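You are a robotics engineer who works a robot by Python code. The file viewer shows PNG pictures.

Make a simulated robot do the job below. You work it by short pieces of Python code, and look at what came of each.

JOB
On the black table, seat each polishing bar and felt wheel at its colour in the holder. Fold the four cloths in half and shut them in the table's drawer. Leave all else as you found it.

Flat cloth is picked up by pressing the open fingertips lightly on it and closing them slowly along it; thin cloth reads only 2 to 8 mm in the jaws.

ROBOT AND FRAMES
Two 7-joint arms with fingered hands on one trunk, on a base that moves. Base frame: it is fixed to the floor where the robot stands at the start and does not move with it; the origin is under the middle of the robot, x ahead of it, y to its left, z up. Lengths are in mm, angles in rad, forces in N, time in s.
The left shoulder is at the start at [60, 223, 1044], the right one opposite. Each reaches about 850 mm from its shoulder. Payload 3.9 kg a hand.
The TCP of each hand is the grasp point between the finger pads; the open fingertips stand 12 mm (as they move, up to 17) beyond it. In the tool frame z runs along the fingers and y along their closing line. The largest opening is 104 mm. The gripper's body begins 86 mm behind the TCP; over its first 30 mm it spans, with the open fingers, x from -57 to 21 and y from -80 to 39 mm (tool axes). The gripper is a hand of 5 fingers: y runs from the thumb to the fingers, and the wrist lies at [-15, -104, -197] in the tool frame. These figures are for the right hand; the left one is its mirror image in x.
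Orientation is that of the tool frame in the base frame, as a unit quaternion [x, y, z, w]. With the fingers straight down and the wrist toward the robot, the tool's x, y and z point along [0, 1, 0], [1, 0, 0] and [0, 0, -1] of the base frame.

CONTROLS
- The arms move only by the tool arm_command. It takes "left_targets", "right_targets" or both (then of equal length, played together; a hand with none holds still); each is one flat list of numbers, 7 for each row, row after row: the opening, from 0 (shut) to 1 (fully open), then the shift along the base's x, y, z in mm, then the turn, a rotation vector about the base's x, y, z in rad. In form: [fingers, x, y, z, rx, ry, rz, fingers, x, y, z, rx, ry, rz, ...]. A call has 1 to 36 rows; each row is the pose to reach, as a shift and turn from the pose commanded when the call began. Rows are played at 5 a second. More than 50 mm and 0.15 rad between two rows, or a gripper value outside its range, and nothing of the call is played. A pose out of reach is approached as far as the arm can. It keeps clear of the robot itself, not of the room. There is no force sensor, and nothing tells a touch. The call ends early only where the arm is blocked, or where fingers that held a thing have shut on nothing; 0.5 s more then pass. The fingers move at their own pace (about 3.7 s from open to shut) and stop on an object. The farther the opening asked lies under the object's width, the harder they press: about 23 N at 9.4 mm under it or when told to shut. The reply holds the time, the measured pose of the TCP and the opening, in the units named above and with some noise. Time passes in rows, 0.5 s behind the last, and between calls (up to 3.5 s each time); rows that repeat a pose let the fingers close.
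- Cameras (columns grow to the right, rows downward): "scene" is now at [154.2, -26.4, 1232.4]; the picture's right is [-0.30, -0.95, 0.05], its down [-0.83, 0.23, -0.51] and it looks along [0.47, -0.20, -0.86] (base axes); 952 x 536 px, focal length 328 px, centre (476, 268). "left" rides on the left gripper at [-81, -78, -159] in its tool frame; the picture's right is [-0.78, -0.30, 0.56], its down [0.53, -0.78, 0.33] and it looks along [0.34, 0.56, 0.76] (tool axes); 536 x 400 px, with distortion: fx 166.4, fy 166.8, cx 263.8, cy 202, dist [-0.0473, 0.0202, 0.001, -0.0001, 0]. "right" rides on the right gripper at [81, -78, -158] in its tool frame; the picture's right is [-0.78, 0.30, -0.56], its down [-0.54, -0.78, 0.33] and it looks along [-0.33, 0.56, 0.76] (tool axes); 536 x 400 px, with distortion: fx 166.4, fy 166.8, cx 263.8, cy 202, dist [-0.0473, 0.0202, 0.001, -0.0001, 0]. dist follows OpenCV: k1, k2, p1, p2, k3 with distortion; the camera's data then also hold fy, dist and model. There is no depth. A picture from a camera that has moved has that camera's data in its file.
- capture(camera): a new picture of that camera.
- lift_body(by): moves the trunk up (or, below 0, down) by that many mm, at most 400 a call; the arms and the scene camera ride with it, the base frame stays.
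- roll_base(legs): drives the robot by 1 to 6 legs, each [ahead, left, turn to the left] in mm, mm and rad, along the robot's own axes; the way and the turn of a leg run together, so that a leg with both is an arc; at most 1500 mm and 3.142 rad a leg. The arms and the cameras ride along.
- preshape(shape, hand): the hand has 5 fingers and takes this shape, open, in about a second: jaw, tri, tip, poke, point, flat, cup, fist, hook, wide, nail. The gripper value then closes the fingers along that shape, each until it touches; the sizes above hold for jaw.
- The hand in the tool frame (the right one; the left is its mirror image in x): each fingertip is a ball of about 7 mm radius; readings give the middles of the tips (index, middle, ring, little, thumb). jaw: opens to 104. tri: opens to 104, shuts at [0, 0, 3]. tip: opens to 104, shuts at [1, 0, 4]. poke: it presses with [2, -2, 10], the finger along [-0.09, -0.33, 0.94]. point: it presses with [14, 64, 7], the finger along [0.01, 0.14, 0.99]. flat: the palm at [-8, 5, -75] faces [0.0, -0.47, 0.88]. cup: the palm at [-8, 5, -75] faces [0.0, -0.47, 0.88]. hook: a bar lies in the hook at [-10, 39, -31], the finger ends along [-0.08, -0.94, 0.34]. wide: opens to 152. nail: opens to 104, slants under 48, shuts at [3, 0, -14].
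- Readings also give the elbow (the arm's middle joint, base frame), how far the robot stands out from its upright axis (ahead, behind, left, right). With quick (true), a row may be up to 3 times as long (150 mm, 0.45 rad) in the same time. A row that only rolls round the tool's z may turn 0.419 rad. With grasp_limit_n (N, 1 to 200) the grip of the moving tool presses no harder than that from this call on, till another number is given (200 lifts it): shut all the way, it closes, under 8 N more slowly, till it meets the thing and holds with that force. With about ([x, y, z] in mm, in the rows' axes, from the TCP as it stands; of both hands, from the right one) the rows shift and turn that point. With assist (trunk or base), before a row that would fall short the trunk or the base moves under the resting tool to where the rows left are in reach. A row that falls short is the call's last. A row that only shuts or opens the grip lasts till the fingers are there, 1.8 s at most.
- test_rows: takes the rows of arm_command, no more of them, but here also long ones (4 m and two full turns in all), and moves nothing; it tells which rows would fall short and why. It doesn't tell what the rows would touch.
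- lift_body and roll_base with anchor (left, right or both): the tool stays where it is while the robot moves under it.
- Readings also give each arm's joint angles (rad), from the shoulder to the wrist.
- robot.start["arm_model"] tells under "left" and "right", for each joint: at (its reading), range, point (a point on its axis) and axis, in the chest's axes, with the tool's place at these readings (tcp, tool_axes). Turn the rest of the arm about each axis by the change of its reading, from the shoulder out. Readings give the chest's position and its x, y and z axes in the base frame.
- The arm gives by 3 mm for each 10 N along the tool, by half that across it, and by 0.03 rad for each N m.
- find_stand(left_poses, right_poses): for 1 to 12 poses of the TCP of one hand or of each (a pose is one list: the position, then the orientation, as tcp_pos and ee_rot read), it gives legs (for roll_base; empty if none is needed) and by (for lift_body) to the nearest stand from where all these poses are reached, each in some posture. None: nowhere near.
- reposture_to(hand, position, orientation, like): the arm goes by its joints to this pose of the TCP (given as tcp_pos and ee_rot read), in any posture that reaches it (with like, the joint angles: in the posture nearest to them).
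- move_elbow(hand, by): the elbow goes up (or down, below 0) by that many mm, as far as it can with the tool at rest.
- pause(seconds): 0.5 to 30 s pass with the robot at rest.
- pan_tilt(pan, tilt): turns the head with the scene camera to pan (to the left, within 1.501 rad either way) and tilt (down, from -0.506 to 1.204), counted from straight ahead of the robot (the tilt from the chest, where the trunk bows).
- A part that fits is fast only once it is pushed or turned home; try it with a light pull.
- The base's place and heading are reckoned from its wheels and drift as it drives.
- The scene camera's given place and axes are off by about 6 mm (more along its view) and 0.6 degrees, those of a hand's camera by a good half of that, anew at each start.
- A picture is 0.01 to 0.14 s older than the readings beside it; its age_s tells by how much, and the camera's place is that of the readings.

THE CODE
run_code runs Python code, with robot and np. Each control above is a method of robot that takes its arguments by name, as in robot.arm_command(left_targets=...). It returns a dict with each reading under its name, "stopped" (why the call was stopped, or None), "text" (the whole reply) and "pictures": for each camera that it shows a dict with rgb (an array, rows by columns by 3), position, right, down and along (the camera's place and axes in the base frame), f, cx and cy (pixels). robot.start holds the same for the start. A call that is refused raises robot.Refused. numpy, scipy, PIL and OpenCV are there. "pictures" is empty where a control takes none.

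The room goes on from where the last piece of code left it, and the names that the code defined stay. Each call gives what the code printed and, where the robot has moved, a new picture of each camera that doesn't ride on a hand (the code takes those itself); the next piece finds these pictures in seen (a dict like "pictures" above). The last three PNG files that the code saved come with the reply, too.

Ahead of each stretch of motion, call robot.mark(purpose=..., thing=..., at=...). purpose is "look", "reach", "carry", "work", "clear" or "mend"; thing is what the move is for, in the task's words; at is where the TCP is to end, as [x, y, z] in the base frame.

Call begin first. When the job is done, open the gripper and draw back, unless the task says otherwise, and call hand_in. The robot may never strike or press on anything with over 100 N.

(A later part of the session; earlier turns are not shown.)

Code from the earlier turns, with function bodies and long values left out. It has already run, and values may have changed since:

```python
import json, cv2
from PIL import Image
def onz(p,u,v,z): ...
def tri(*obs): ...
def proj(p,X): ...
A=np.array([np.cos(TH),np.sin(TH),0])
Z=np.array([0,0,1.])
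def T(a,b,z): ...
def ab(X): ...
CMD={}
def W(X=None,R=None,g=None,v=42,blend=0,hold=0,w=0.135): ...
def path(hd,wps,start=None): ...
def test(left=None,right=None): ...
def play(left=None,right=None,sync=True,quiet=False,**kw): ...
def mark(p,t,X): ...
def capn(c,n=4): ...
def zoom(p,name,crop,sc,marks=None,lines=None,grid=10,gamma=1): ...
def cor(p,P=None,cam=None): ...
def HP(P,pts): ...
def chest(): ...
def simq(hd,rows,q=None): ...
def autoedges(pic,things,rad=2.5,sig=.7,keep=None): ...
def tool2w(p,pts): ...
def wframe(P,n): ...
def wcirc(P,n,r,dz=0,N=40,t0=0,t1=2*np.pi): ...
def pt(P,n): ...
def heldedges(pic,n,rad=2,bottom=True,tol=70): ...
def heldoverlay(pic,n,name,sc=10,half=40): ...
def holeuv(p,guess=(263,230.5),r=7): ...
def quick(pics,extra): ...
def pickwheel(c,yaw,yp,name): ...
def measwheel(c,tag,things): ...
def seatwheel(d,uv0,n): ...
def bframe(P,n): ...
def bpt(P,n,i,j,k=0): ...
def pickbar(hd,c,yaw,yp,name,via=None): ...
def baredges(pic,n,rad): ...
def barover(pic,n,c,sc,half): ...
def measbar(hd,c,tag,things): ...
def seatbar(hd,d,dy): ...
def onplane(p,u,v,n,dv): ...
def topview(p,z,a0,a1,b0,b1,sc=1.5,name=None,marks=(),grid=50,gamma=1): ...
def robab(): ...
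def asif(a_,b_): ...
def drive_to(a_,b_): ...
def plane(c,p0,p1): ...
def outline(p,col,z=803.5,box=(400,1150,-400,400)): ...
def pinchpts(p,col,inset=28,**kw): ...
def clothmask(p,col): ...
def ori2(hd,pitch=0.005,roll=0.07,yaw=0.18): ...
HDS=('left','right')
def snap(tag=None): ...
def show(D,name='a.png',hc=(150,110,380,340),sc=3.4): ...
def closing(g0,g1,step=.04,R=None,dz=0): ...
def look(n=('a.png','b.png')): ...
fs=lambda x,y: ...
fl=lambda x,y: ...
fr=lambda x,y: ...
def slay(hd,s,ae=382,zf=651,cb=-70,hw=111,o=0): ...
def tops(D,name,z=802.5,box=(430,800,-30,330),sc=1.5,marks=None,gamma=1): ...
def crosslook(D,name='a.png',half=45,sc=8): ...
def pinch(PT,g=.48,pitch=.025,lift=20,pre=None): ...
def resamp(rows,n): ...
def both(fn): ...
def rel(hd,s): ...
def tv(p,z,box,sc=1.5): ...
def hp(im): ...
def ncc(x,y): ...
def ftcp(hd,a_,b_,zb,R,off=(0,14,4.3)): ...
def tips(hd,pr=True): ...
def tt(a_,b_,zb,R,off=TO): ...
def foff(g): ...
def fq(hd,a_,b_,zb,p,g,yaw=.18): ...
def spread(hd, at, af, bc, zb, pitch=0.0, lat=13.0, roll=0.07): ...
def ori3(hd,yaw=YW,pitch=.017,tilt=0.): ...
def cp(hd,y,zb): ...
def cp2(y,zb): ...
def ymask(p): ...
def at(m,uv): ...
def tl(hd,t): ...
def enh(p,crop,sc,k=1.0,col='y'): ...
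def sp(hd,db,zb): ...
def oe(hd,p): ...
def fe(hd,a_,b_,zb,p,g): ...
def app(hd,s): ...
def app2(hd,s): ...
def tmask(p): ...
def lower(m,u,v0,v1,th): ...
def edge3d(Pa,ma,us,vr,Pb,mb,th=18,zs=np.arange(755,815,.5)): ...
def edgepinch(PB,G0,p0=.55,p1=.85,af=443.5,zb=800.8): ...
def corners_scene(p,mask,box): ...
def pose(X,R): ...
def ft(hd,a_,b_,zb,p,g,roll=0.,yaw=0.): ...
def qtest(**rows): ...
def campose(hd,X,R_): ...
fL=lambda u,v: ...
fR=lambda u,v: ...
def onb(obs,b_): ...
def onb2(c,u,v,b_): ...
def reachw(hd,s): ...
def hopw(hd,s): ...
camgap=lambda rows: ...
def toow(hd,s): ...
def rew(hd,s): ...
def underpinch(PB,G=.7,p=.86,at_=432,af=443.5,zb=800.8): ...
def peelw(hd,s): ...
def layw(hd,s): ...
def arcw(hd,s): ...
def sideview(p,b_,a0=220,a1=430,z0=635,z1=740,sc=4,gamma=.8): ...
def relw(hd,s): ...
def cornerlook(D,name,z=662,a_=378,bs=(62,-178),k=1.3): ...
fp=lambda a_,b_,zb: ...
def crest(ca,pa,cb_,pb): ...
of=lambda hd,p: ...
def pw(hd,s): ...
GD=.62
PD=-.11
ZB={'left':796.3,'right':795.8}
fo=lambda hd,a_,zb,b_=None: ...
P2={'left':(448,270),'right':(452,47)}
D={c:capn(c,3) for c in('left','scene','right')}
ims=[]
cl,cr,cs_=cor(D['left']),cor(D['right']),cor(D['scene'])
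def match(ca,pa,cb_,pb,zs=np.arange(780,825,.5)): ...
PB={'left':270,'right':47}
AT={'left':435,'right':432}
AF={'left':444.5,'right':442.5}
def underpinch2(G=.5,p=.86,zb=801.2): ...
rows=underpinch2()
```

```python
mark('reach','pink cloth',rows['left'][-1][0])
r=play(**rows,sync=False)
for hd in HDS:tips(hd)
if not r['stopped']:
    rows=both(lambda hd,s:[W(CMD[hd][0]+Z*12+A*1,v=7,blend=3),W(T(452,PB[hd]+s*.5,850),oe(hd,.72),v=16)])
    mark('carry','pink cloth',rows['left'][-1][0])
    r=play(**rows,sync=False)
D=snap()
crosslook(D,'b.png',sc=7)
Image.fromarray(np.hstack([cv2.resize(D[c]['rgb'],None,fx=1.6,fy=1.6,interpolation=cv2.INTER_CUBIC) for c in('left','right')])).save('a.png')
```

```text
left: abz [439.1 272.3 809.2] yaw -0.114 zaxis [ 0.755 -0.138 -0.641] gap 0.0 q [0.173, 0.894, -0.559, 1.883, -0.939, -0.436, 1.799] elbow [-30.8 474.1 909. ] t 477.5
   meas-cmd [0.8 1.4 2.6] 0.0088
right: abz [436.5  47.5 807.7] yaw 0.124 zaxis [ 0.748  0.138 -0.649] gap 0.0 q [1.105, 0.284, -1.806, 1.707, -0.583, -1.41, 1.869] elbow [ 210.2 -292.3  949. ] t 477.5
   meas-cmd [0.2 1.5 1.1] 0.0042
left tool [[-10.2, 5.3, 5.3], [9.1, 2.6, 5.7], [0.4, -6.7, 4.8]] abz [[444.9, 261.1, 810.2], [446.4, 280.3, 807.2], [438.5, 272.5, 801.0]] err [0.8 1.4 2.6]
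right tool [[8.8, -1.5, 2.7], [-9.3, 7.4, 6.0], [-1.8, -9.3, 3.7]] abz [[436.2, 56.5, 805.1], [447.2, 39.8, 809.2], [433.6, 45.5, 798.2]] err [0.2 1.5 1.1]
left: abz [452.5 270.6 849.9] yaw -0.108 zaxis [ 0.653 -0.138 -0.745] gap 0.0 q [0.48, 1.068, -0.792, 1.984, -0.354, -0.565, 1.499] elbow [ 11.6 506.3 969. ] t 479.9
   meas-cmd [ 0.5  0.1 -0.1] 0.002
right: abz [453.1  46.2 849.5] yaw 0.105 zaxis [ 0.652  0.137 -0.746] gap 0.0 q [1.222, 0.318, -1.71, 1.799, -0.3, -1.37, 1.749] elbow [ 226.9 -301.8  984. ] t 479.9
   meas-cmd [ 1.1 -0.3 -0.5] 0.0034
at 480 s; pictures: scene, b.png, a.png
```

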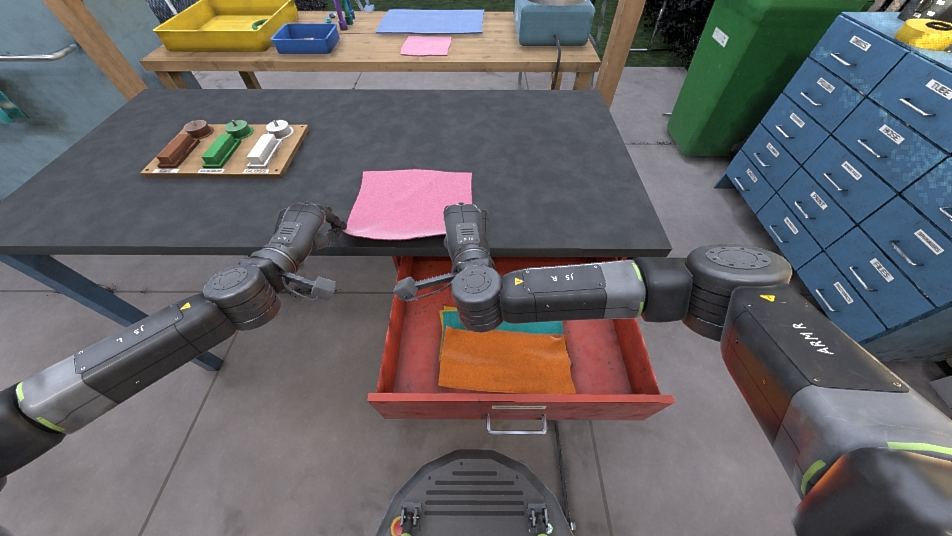

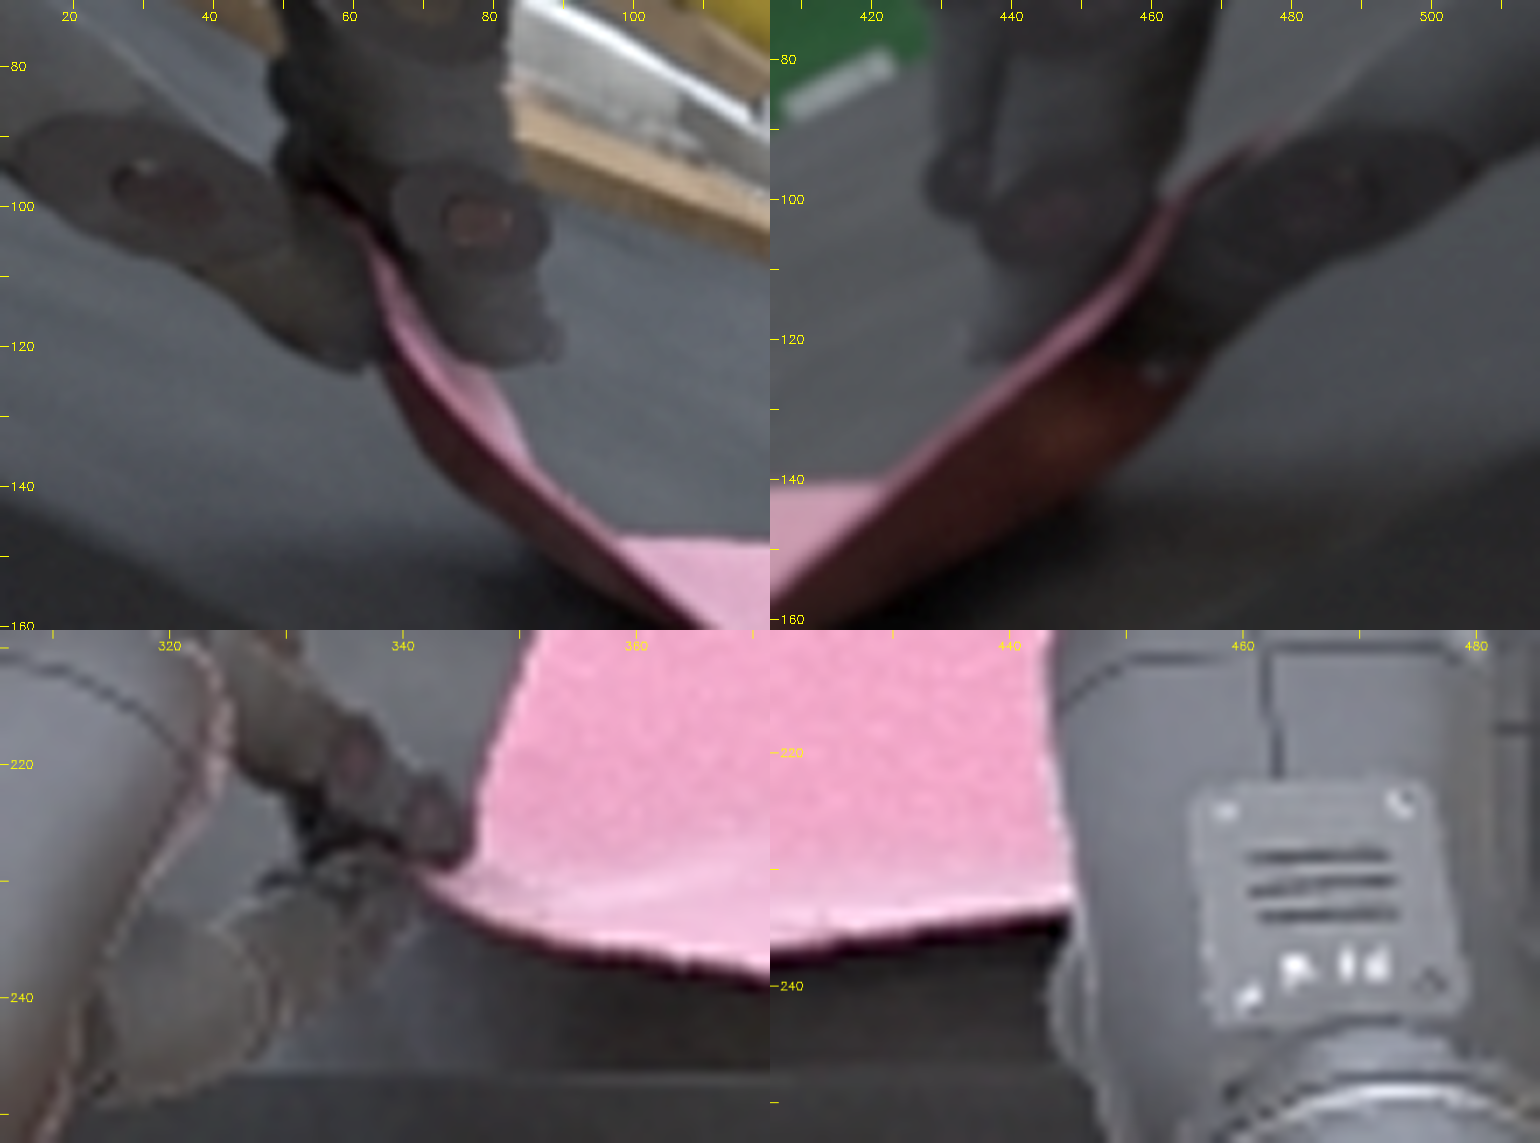

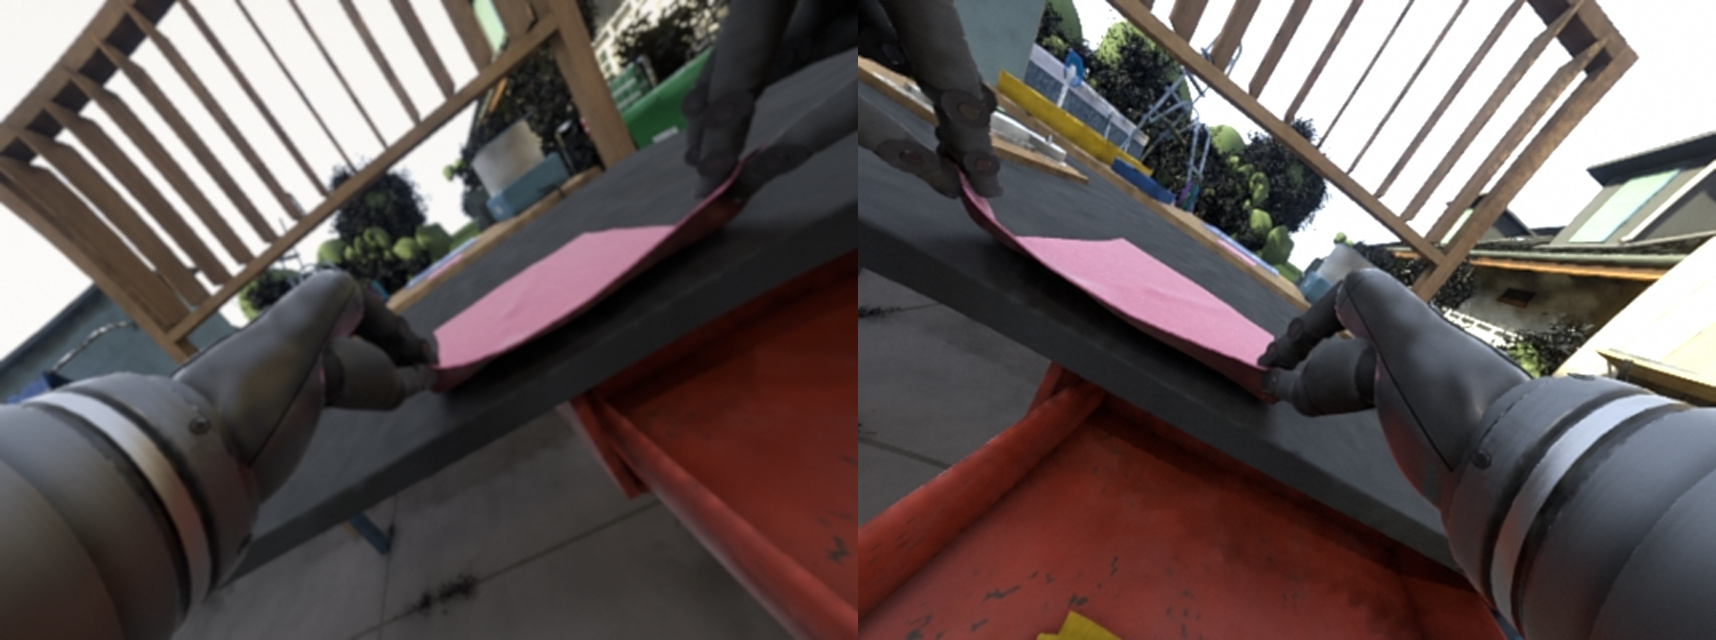

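```python
HW=113.3;cb0=158.5;cb=-54
def peelw(hd,s):
    bb=lambda f:cb0+(cb-cb0)*f+s*HW
    return [W(T(482,bb(.14),965),oe(hd,.5),v=30,blend=30),W(T(468,bb(.42),1066),oe(hd,.3),v=28,blend=25),W(T(430,bb(.85),1082),oe(hd,.2),v=24,blend=25),W(T(424,bb(1),1030),oe(hd,.12),v=20,blend=20),W(T(432,bb(1),965),oe(hd,.03),v=20)]
rows=both(peelw);print(camgap(rows))
if 'every row' in test(**rows):
    mark('carry','pink cloth',rows['left'][-1][0])
    r=play(**rows,sync=False)
D=snap()
crosslook(D,'b.png',sc=7)
Image.fromarray(np.hstack([zoom(D['left'],None,(250,100,480,300),3.8,gamma=.9),zoom(D['right'],None,(40,100,280,300),3.8,gamma=.9)])).save('a.png')
zoom(D['scene'],'c.png',(400,160,640,340),5)
```

```text
121.27012456456507
19 rows: every row is in reach
left fingertips at the last pose, as now bent (base frame): [[438.0, -19.0, 961.0], [440.0, -1.0, 959.0], [438.0, 24.0, 1026.0], [439.0, 37.0, 1029.0], [431.0, -9.0, 962.0]]
right fingertips at the last pose, as now bent (base frame): [[401.0, -225.0, 963.0], [406.0, -241.0, 958.0], [391.0, -267.0, 1027.0], [388.0, -279.0, 1030.0], [393.0, -233.0, 961.0]]
left: abz [432.7  59.6 965. ] yaw -0.075 zaxis [ 0.031 -0.134 -0.99 ] gap 0.0 q [1.395, 0.525, -1.133, 1.88, 0.852, -1.525, 1.145] elbow [ 219.1  375.6 1053. ] t 484.8
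   meas-cmd [0.7 0.3 0. ] 0.007
right: abz [ 433.4 -167.   965.5] yaw 0.082 zaxis [ 0.031  0.14  -0.99 ] gap 0.0 q [1.51, 0.901, -1.272, 1.96, 1.051, -1.283, 1.035] elbow [ 157.8 -463.8 1095. ] t 484.8
   meas-cmd [1.4 0.3 0.5] 0.003
at 485 s; pictures: scene, b.png, a.png, c.png
```

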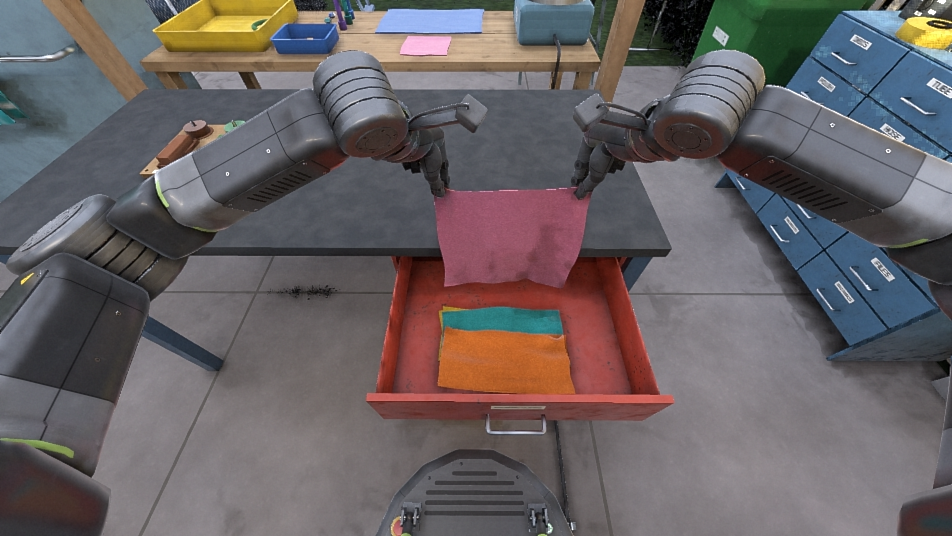

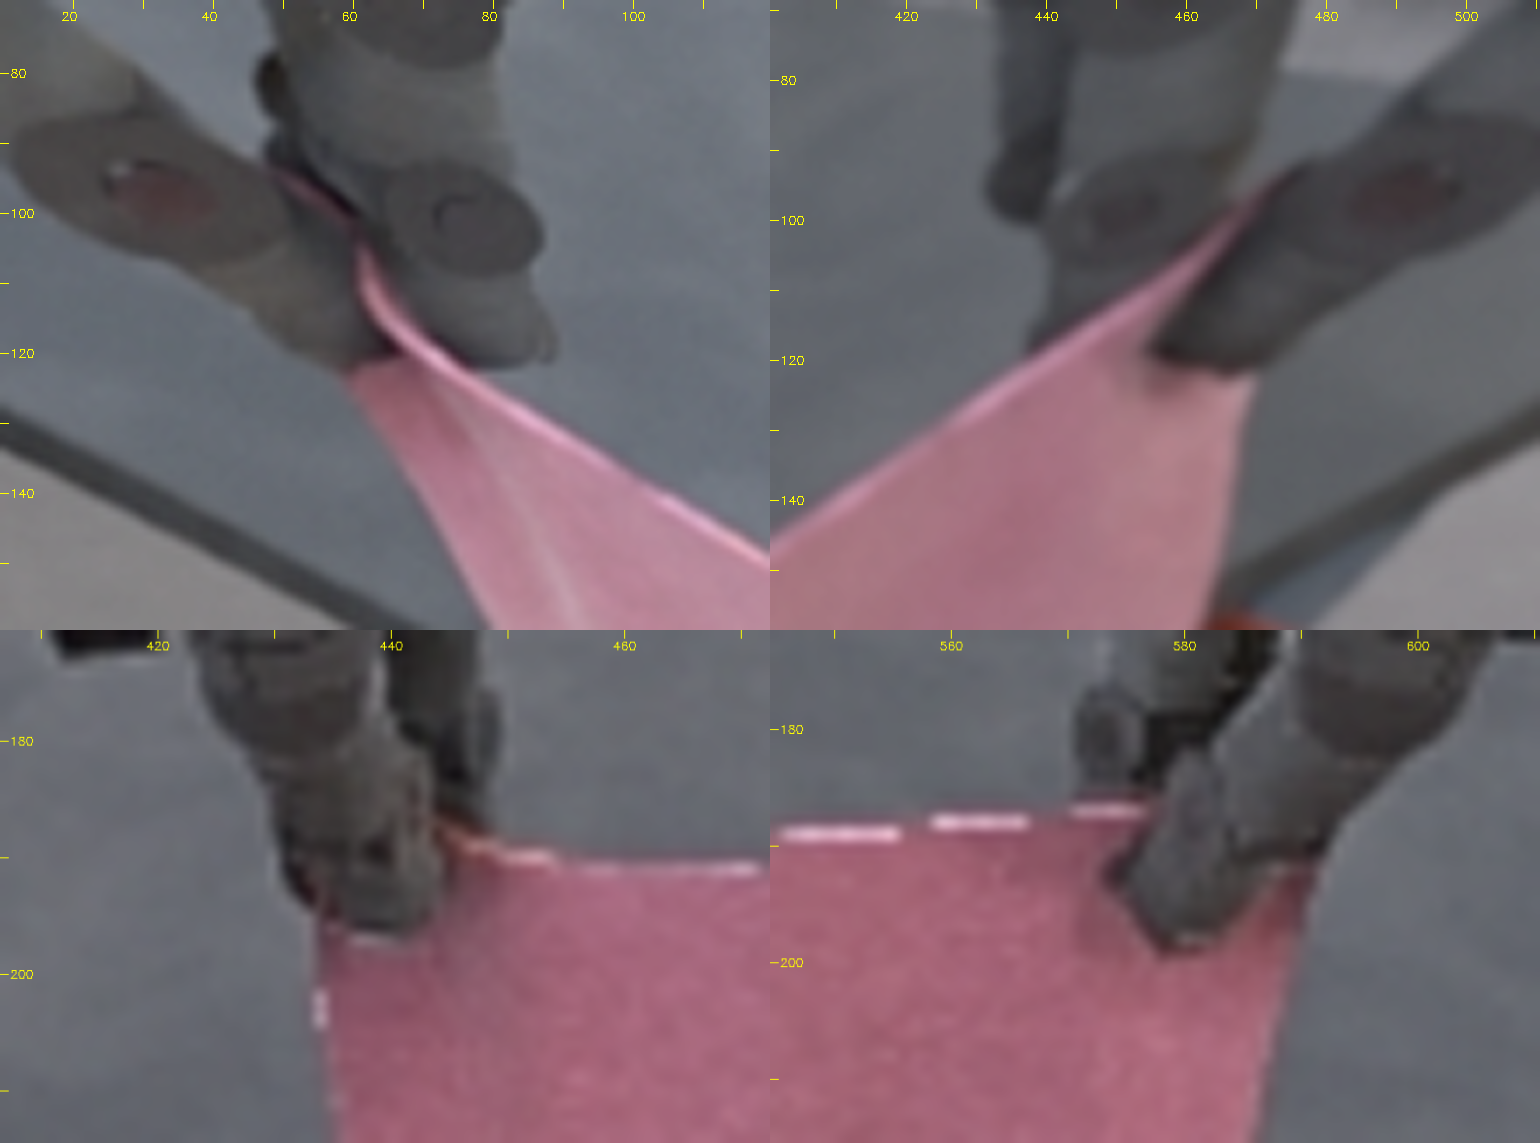

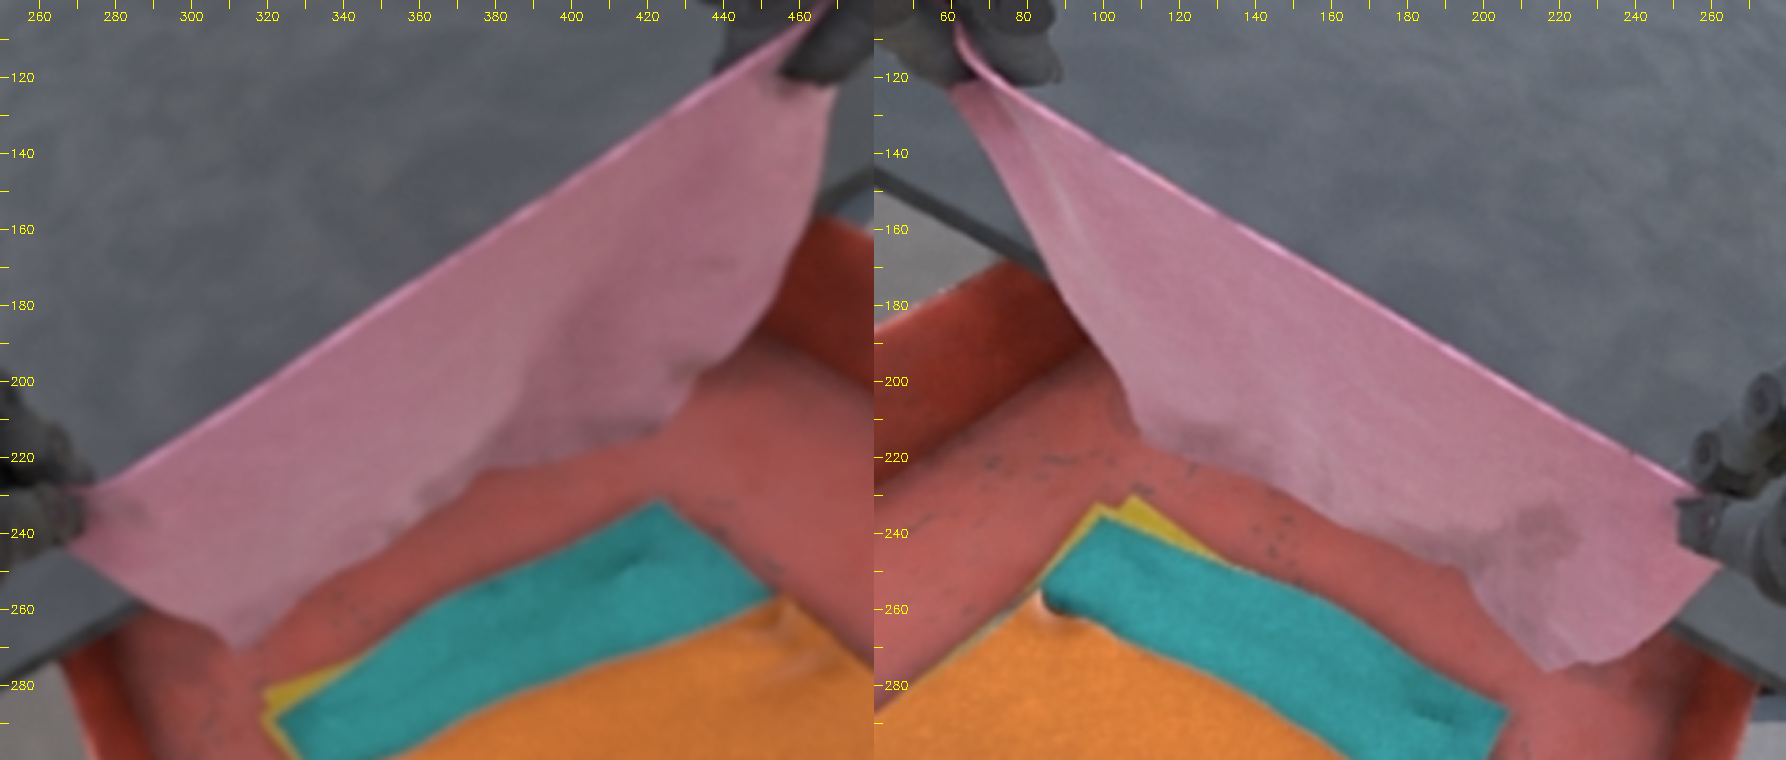

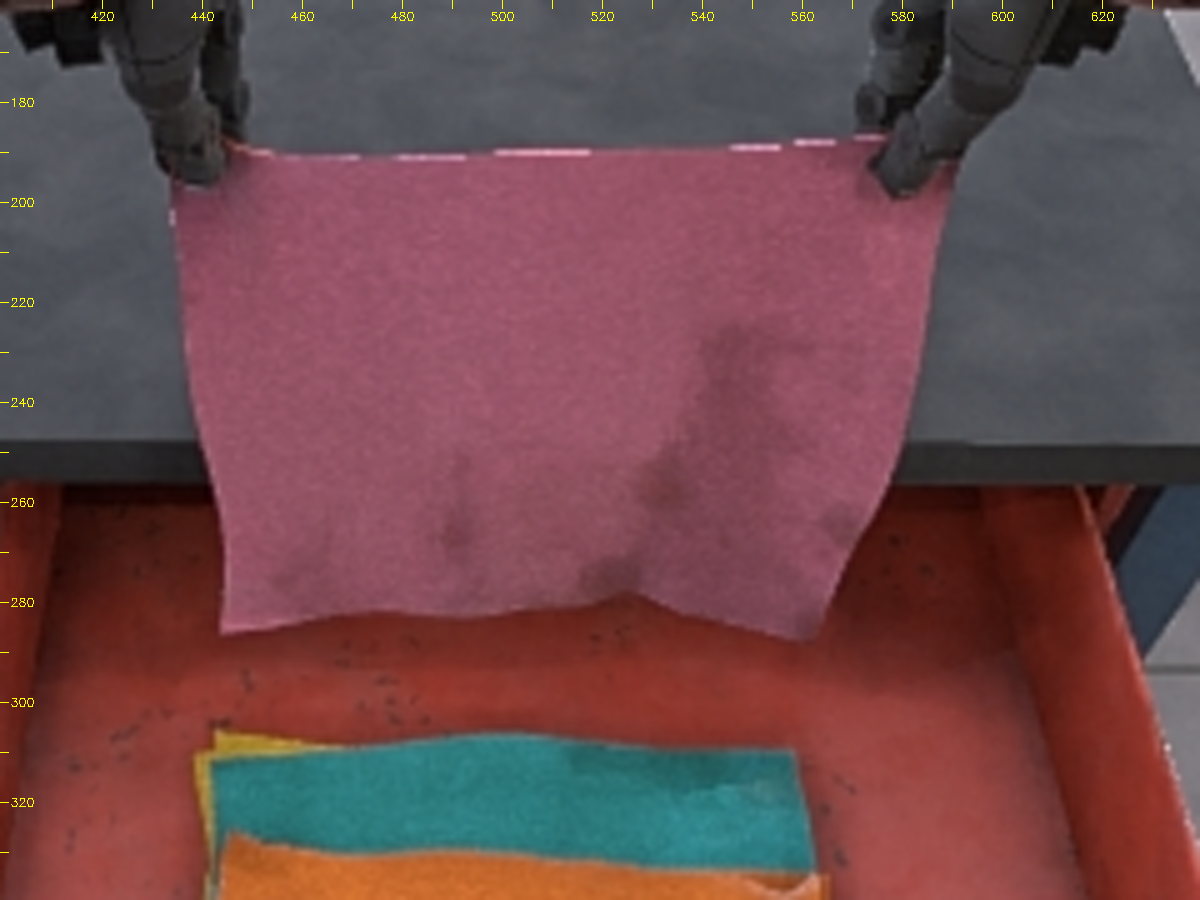

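```python
cl,cr,cs_=cor(D['left']),cor(D['right']),cor(D['scene'])
for nm,obs in(('L tail',((cl,311.5,272.5),(cr,110,215),(cs_,443.5,286))),('R tail',((cl,423,213.5),(cr,216.5,276),(cs_,562.5,287.5))),('kink',((cl,377,223),(cr,194,249),(cs_,526,278)))):
    X,e=tri(*obs);print(nm,ab(X),e)
```

```text
L tail [417.4  73.9 703.8] [1.1, 1.5, 0.5]
R tail [ 410.5 -188.1  712.1] [1.4, 1.7, 0.9]
kink [ 440.4 -111.5  704.1] [0.8, 1.3, 0.7]
at 485 s; pictures: none, as the robot has not moved
```

```python
def layw(hd,s):
    b_=cb+s*HW;dz=0 if s>0 else -7.5
    return [W(T(438,b_,933+dz),oe(hd,.0),v=16,blend=12),W(T(402,b_,915+dz),oe(hd,-.04),v=13,blend=15),W(T(350,b_,897+dz),oe(hd,-.12),v=15,blend=20),W(T(287,b_,849+dz),oe(hd,-.22),v=18,blend=25),W(T(240,b_,780+dz),oe(hd,-.28),v=18)]
rows=both(layw)
if 'every row' in test(**rows):
    mark('work','pink cloth',rows['left'][-1][0])
    r=play(**rows,sync=False)
D=snap()
Image.fromarray(np.hstack([cv2.resize(D[c]['rgb'],None,fx=1.6,fy=1.6,interpolation=cv2.INTER_CUBIC) for c in('left','right')])).save('b.png')
tops(D,'c.png',z=657,box=(190,430,-240,120),sc=1.6)
```

```text
19 rows: every row is in reach
left fingertips at the last pose, as now bent (base frame): [[247.0, 11.0, 775.0], [248.0, 30.0, 773.0], [267.0, 52.0, 839.0], [269.0, 64.0, 842.0], [242.0, 21.0, 778.0]]
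right fingertips at the last pose, as now bent (base frame): [[210.0, -194.0, 771.0], [214.0, -211.0, 764.0], [220.0, -240.0, 832.0], [218.0, -252.0, 836.0], [202.0, -201.0, 771.0]]
left: abz [240.1  59.7 780.6] yaw -0.081 zaxis [-0.274 -0.138 -0.952] gap 0.0 q [0.983, 0.644, -1.342, 2.246, 0.681, -1.539, 1.454] elbow [151.  408.2 954. ] t 489.7
   meas-cmd [0.1 0.4 0.6] 0.0016
right: abz [ 239.9 -167.1  772.8] yaw 0.080 zaxis [-0.275  0.143 -0.951] gap 0.0 q [1.11, 1.075, -1.503, 2.323, 0.773, -1.196, 1.353] elbow [  90.3 -498.  1032. ] t 489.7
   meas-cmd [-0.1  0.2  0.3] 0.0042
at 490 s; pictures: scene, b.png, c.png
```

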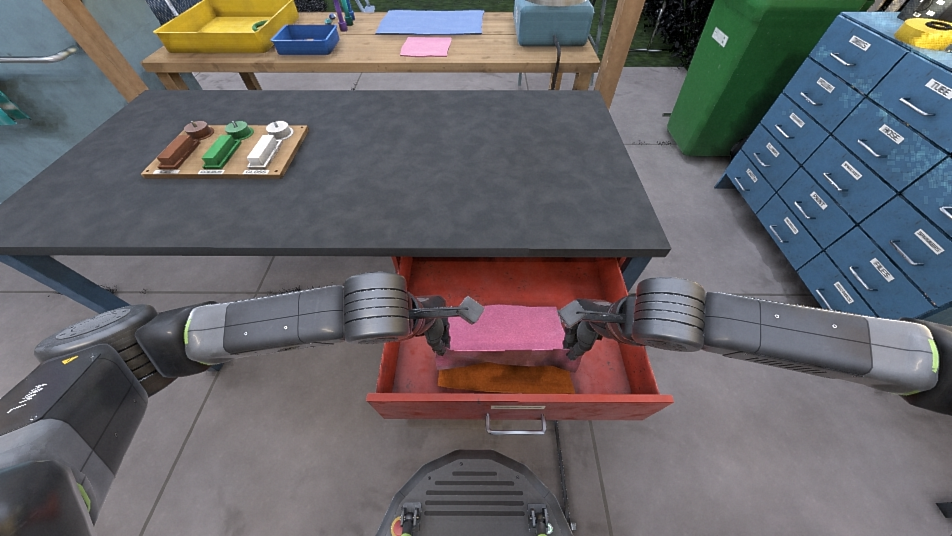

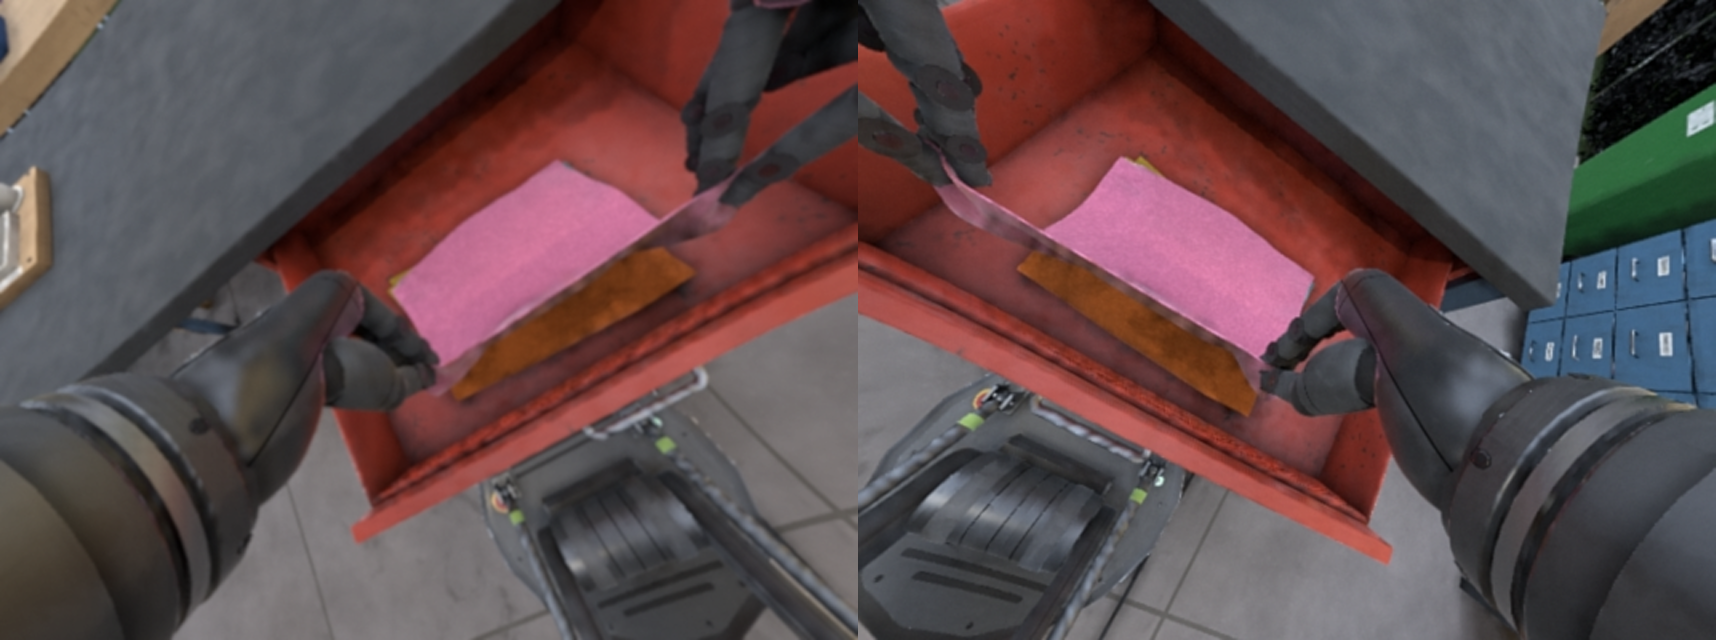

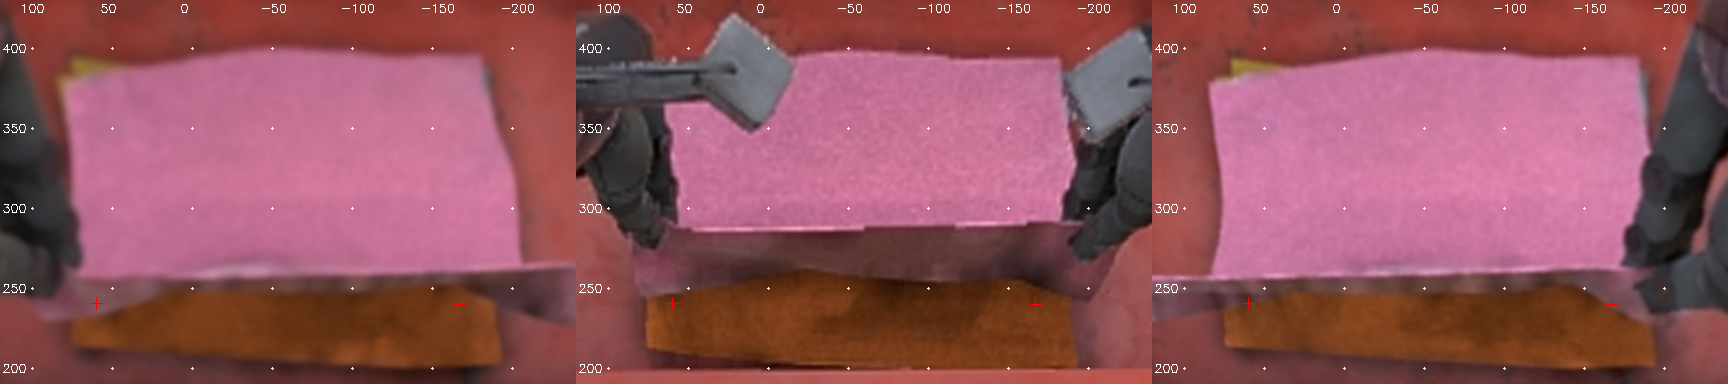

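```python
PBt={'left':62,'right':-164.5}
def arcw(hd,s):
    c0=252 if s>0 else 258;rr=[113,108,107] if s>0 else [111,109,109]
    fin=(357,685) if s>0 else (366,686)
    w=[W(T(c0+r*np.sin(t),PBt[hd],657+r*np.cos(t)),oe(hd,-.28),v=16,blend=25) for r,t in zip(rr,np.radians([15,37,58]))]
    return w+[W(T(fin[0],PBt[hd],fin[1]),oe(hd,-.24),v=12)]
rows=both(arcw)
if 'every row' in test(**rows):
    mark('work','pink cloth',rows['left'][-1][0])
    r=play(**rows,sync=False)
D=snap()
Image.fromarray(np.hstack([cv2.resize(D[c]['rgb'],None,fx=1.6,fy=1.6,interpolation=cv2.INTER_CUBIC) for c in('left','right')])).save('b.png')
tops(D,'c.png',z=662,box=(190,430,-240,120),sc=1.6)
Image.fromarray(np.hstack([sideview(D['right'],79),sideview(D['left'],-188)])).save('a.png')
```

```text
11 rows: every row is in reach
left fingertips at the last pose, as now bent (base frame): [[364.0, -5.0, 680.0], [364.0, 14.0, 678.0], [380.0, 36.0, 744.0], [382.0, 49.0, 748.0], [358.0, 5.0, 683.0]]
right fingertips at the last pose, as now bent (base frame): [[335.0, -211.0, 685.0], [339.0, -228.0, 678.0], [343.0, -256.0, 746.0], [341.0, -269.0, 750.0], [327.0, -218.0, 684.0]]
left: abz [357.1  62.6 684.5] yaw -0.081 zaxis [-0.235 -0.135 -0.963] gap 0.0 q [0.948, 0.538, -1.361, 1.716, 0.63, -1.175, 1.196] elbow [158.9 378.1 934. ] t 492.4
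   meas-cmd [ 0.1  0.6 -0.5] 0.0049
right: abz [ 366.2 -164.6  686.3] yaw 0.081 zaxis [-0.239  0.143 -0.961] gap 0.0 q [1.077, 0.827, -1.513, 1.758, 0.801, -0.941, 1.121] elbow [ 139.9 -447.4  992. ] t 492.4
   meas-cmd [ 0.2 -0.1  0.3] 0.0046
at 492 s; pictures: scene, b.png, c.png, a.png
```

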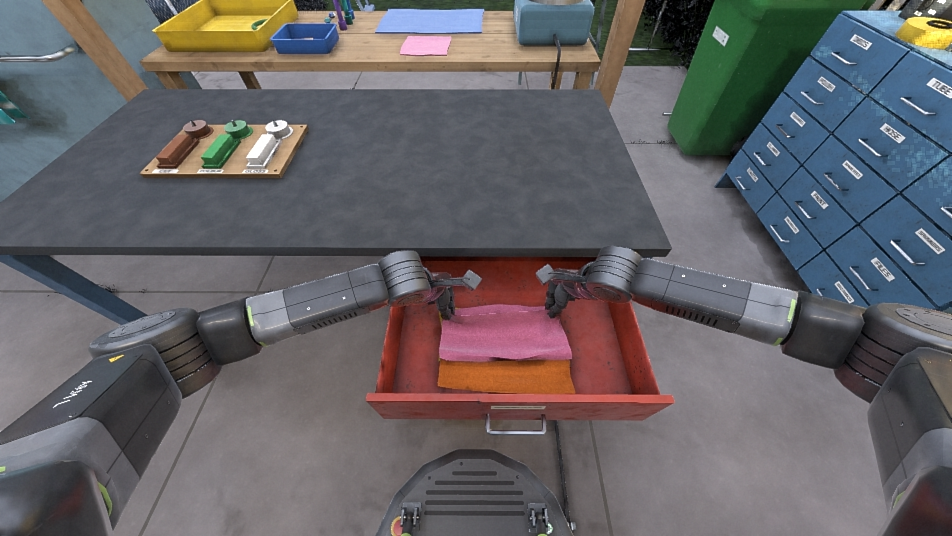

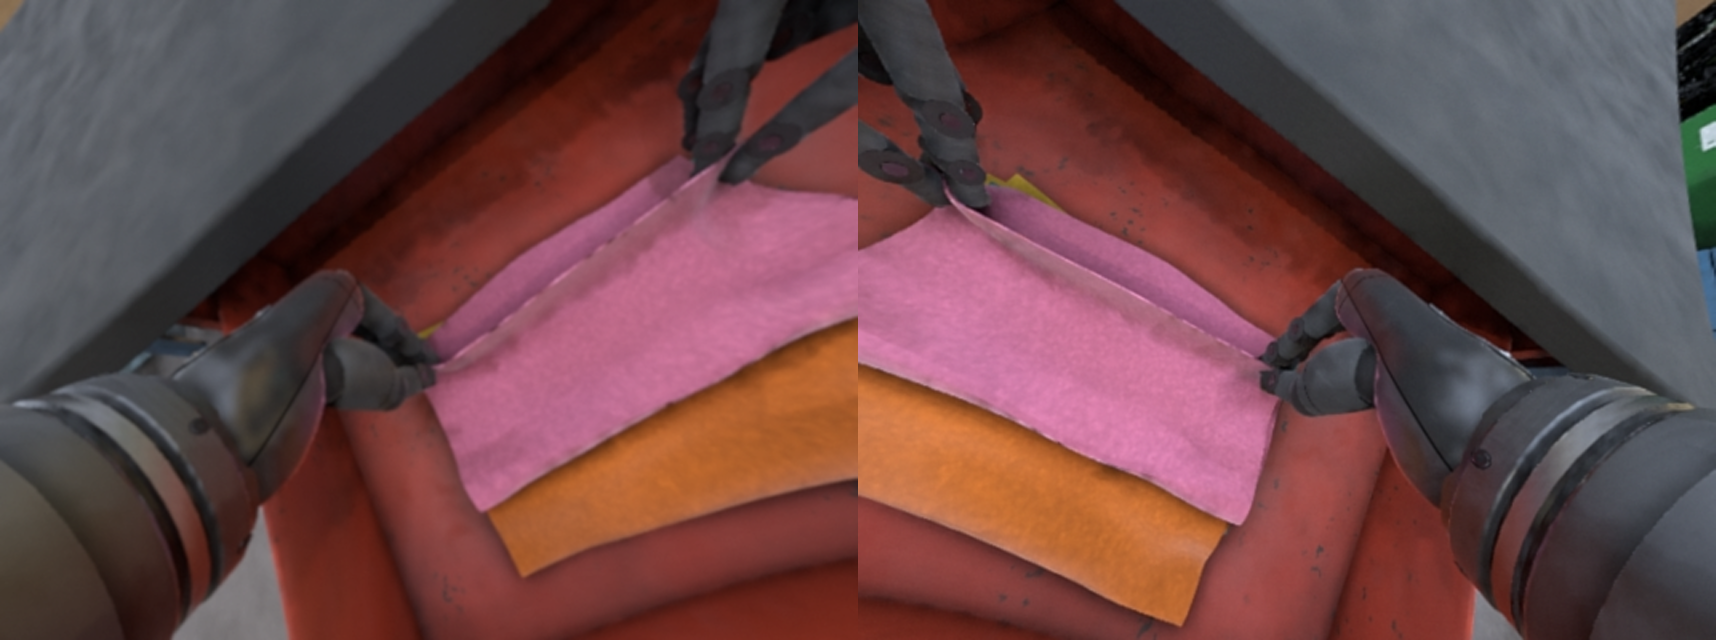

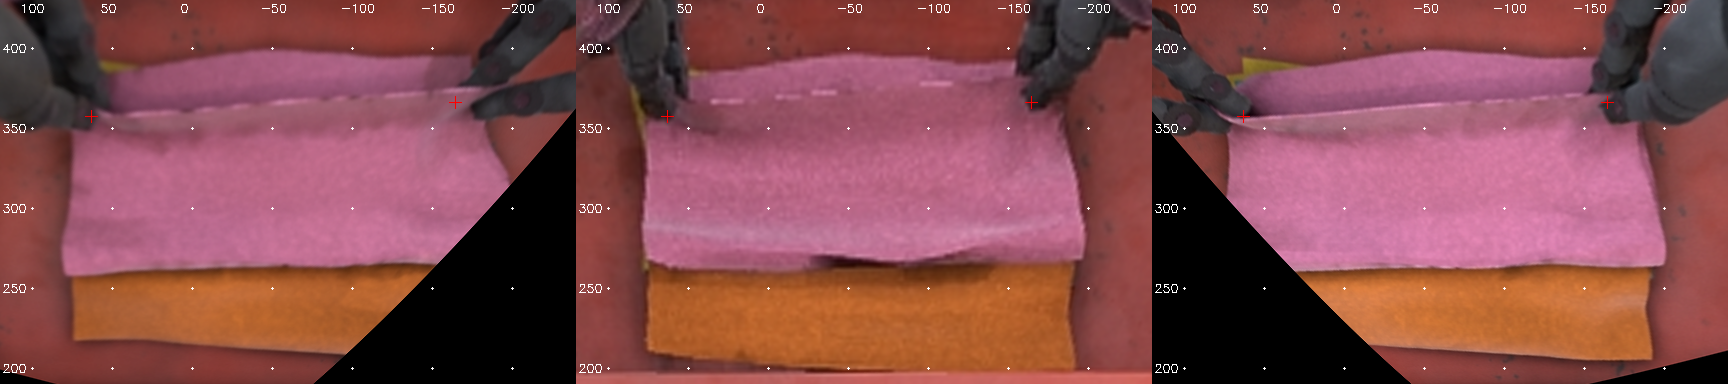

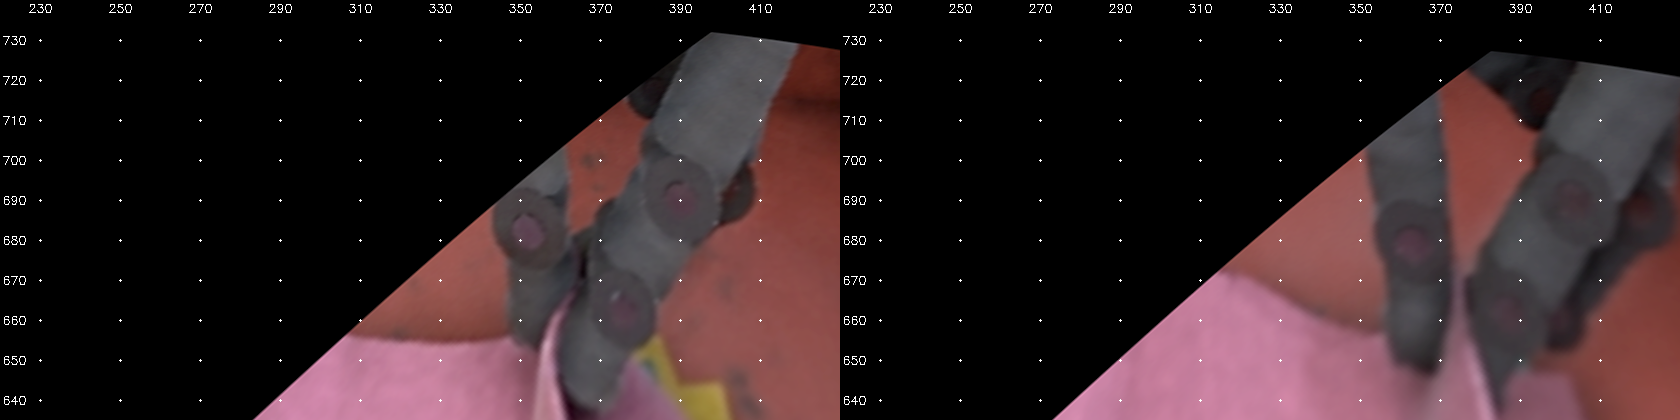

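```python
def relw(hd,s):
    a0=357 if s>0 else 365
    a1=372 if s>0 else 376
    return [W(T(a0+1,PBt[hd],681),oe(hd,-.24),.26,v=10,hold=2),W(T(a1,PBt[hd],680),oe(hd,-.14),.26,v=6,blend=6),W(T(a1+3,PBt[hd],706),oe(hd,-.06),.26,v=12,blend=10),W(T(340,PBt[hd]+s*8,790),oe(hd,.0),.26,v=28)]
rows=both(relw)
if 'every row' in test(**rows):
    mark('clear','pink cloth',rows['left'][-1][0])
    r=play(**rows,sync=False)
D={c:capn(c,4) for c in('left','scene','right')}
for c in D:D[c]['cam']=c
tops(D,'c.png',z=660,box=(190,430,-240,120),sc=1.6)
cornerlook(D,'a.png',z=658,a_=380)
Image.fromarray(enh(D['scene'],(420,285,590,400),8,k=.6)).save('b.png')
```

```text
11 rows: every row is in reach
left fingertips at the last pose, as now bent (base frame): [[349.0, 6.0, 786.0], [350.0, 24.0, 784.0], [351.0, 49.0, 851.0], [352.0, 62.0, 854.0], [343.0, 16.0, 787.0]]
right fingertips at the last pose, as now bent (base frame): [[309.0, -215.0, 788.0], [314.0, -232.0, 783.0], [301.0, -258.0, 852.0], [298.0, -270.0, 855.0], [301.0, -222.0, 786.0]]
left: abz [340.3  70.9 790.2] yaw -0.077 zaxis [ 0.    -0.138 -0.99 ] gap 28.1 q [1.011, 0.66, -1.321, 2.112, 0.456, -1.37, 1.347] elbow [153.3 412.6 961. ] t 495.1
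   meas-cmd [0.3 0.9 0.2] 0.0027
right: abz [ 340.2 -172.5  790.6] yaw 0.078 zaxis [-0.004  0.143 -0.99 ] gap 26.6 q [1.127, 1.033, -1.452, 2.182, 0.571, -1.075, 1.321] elbow [ 102.4 -491.  1029. ] t 495.1
   meas-cmd [0.2 0.  0.6] 0.0058
at 495 s; pictures: scene, c.png, a.png, b.png
```

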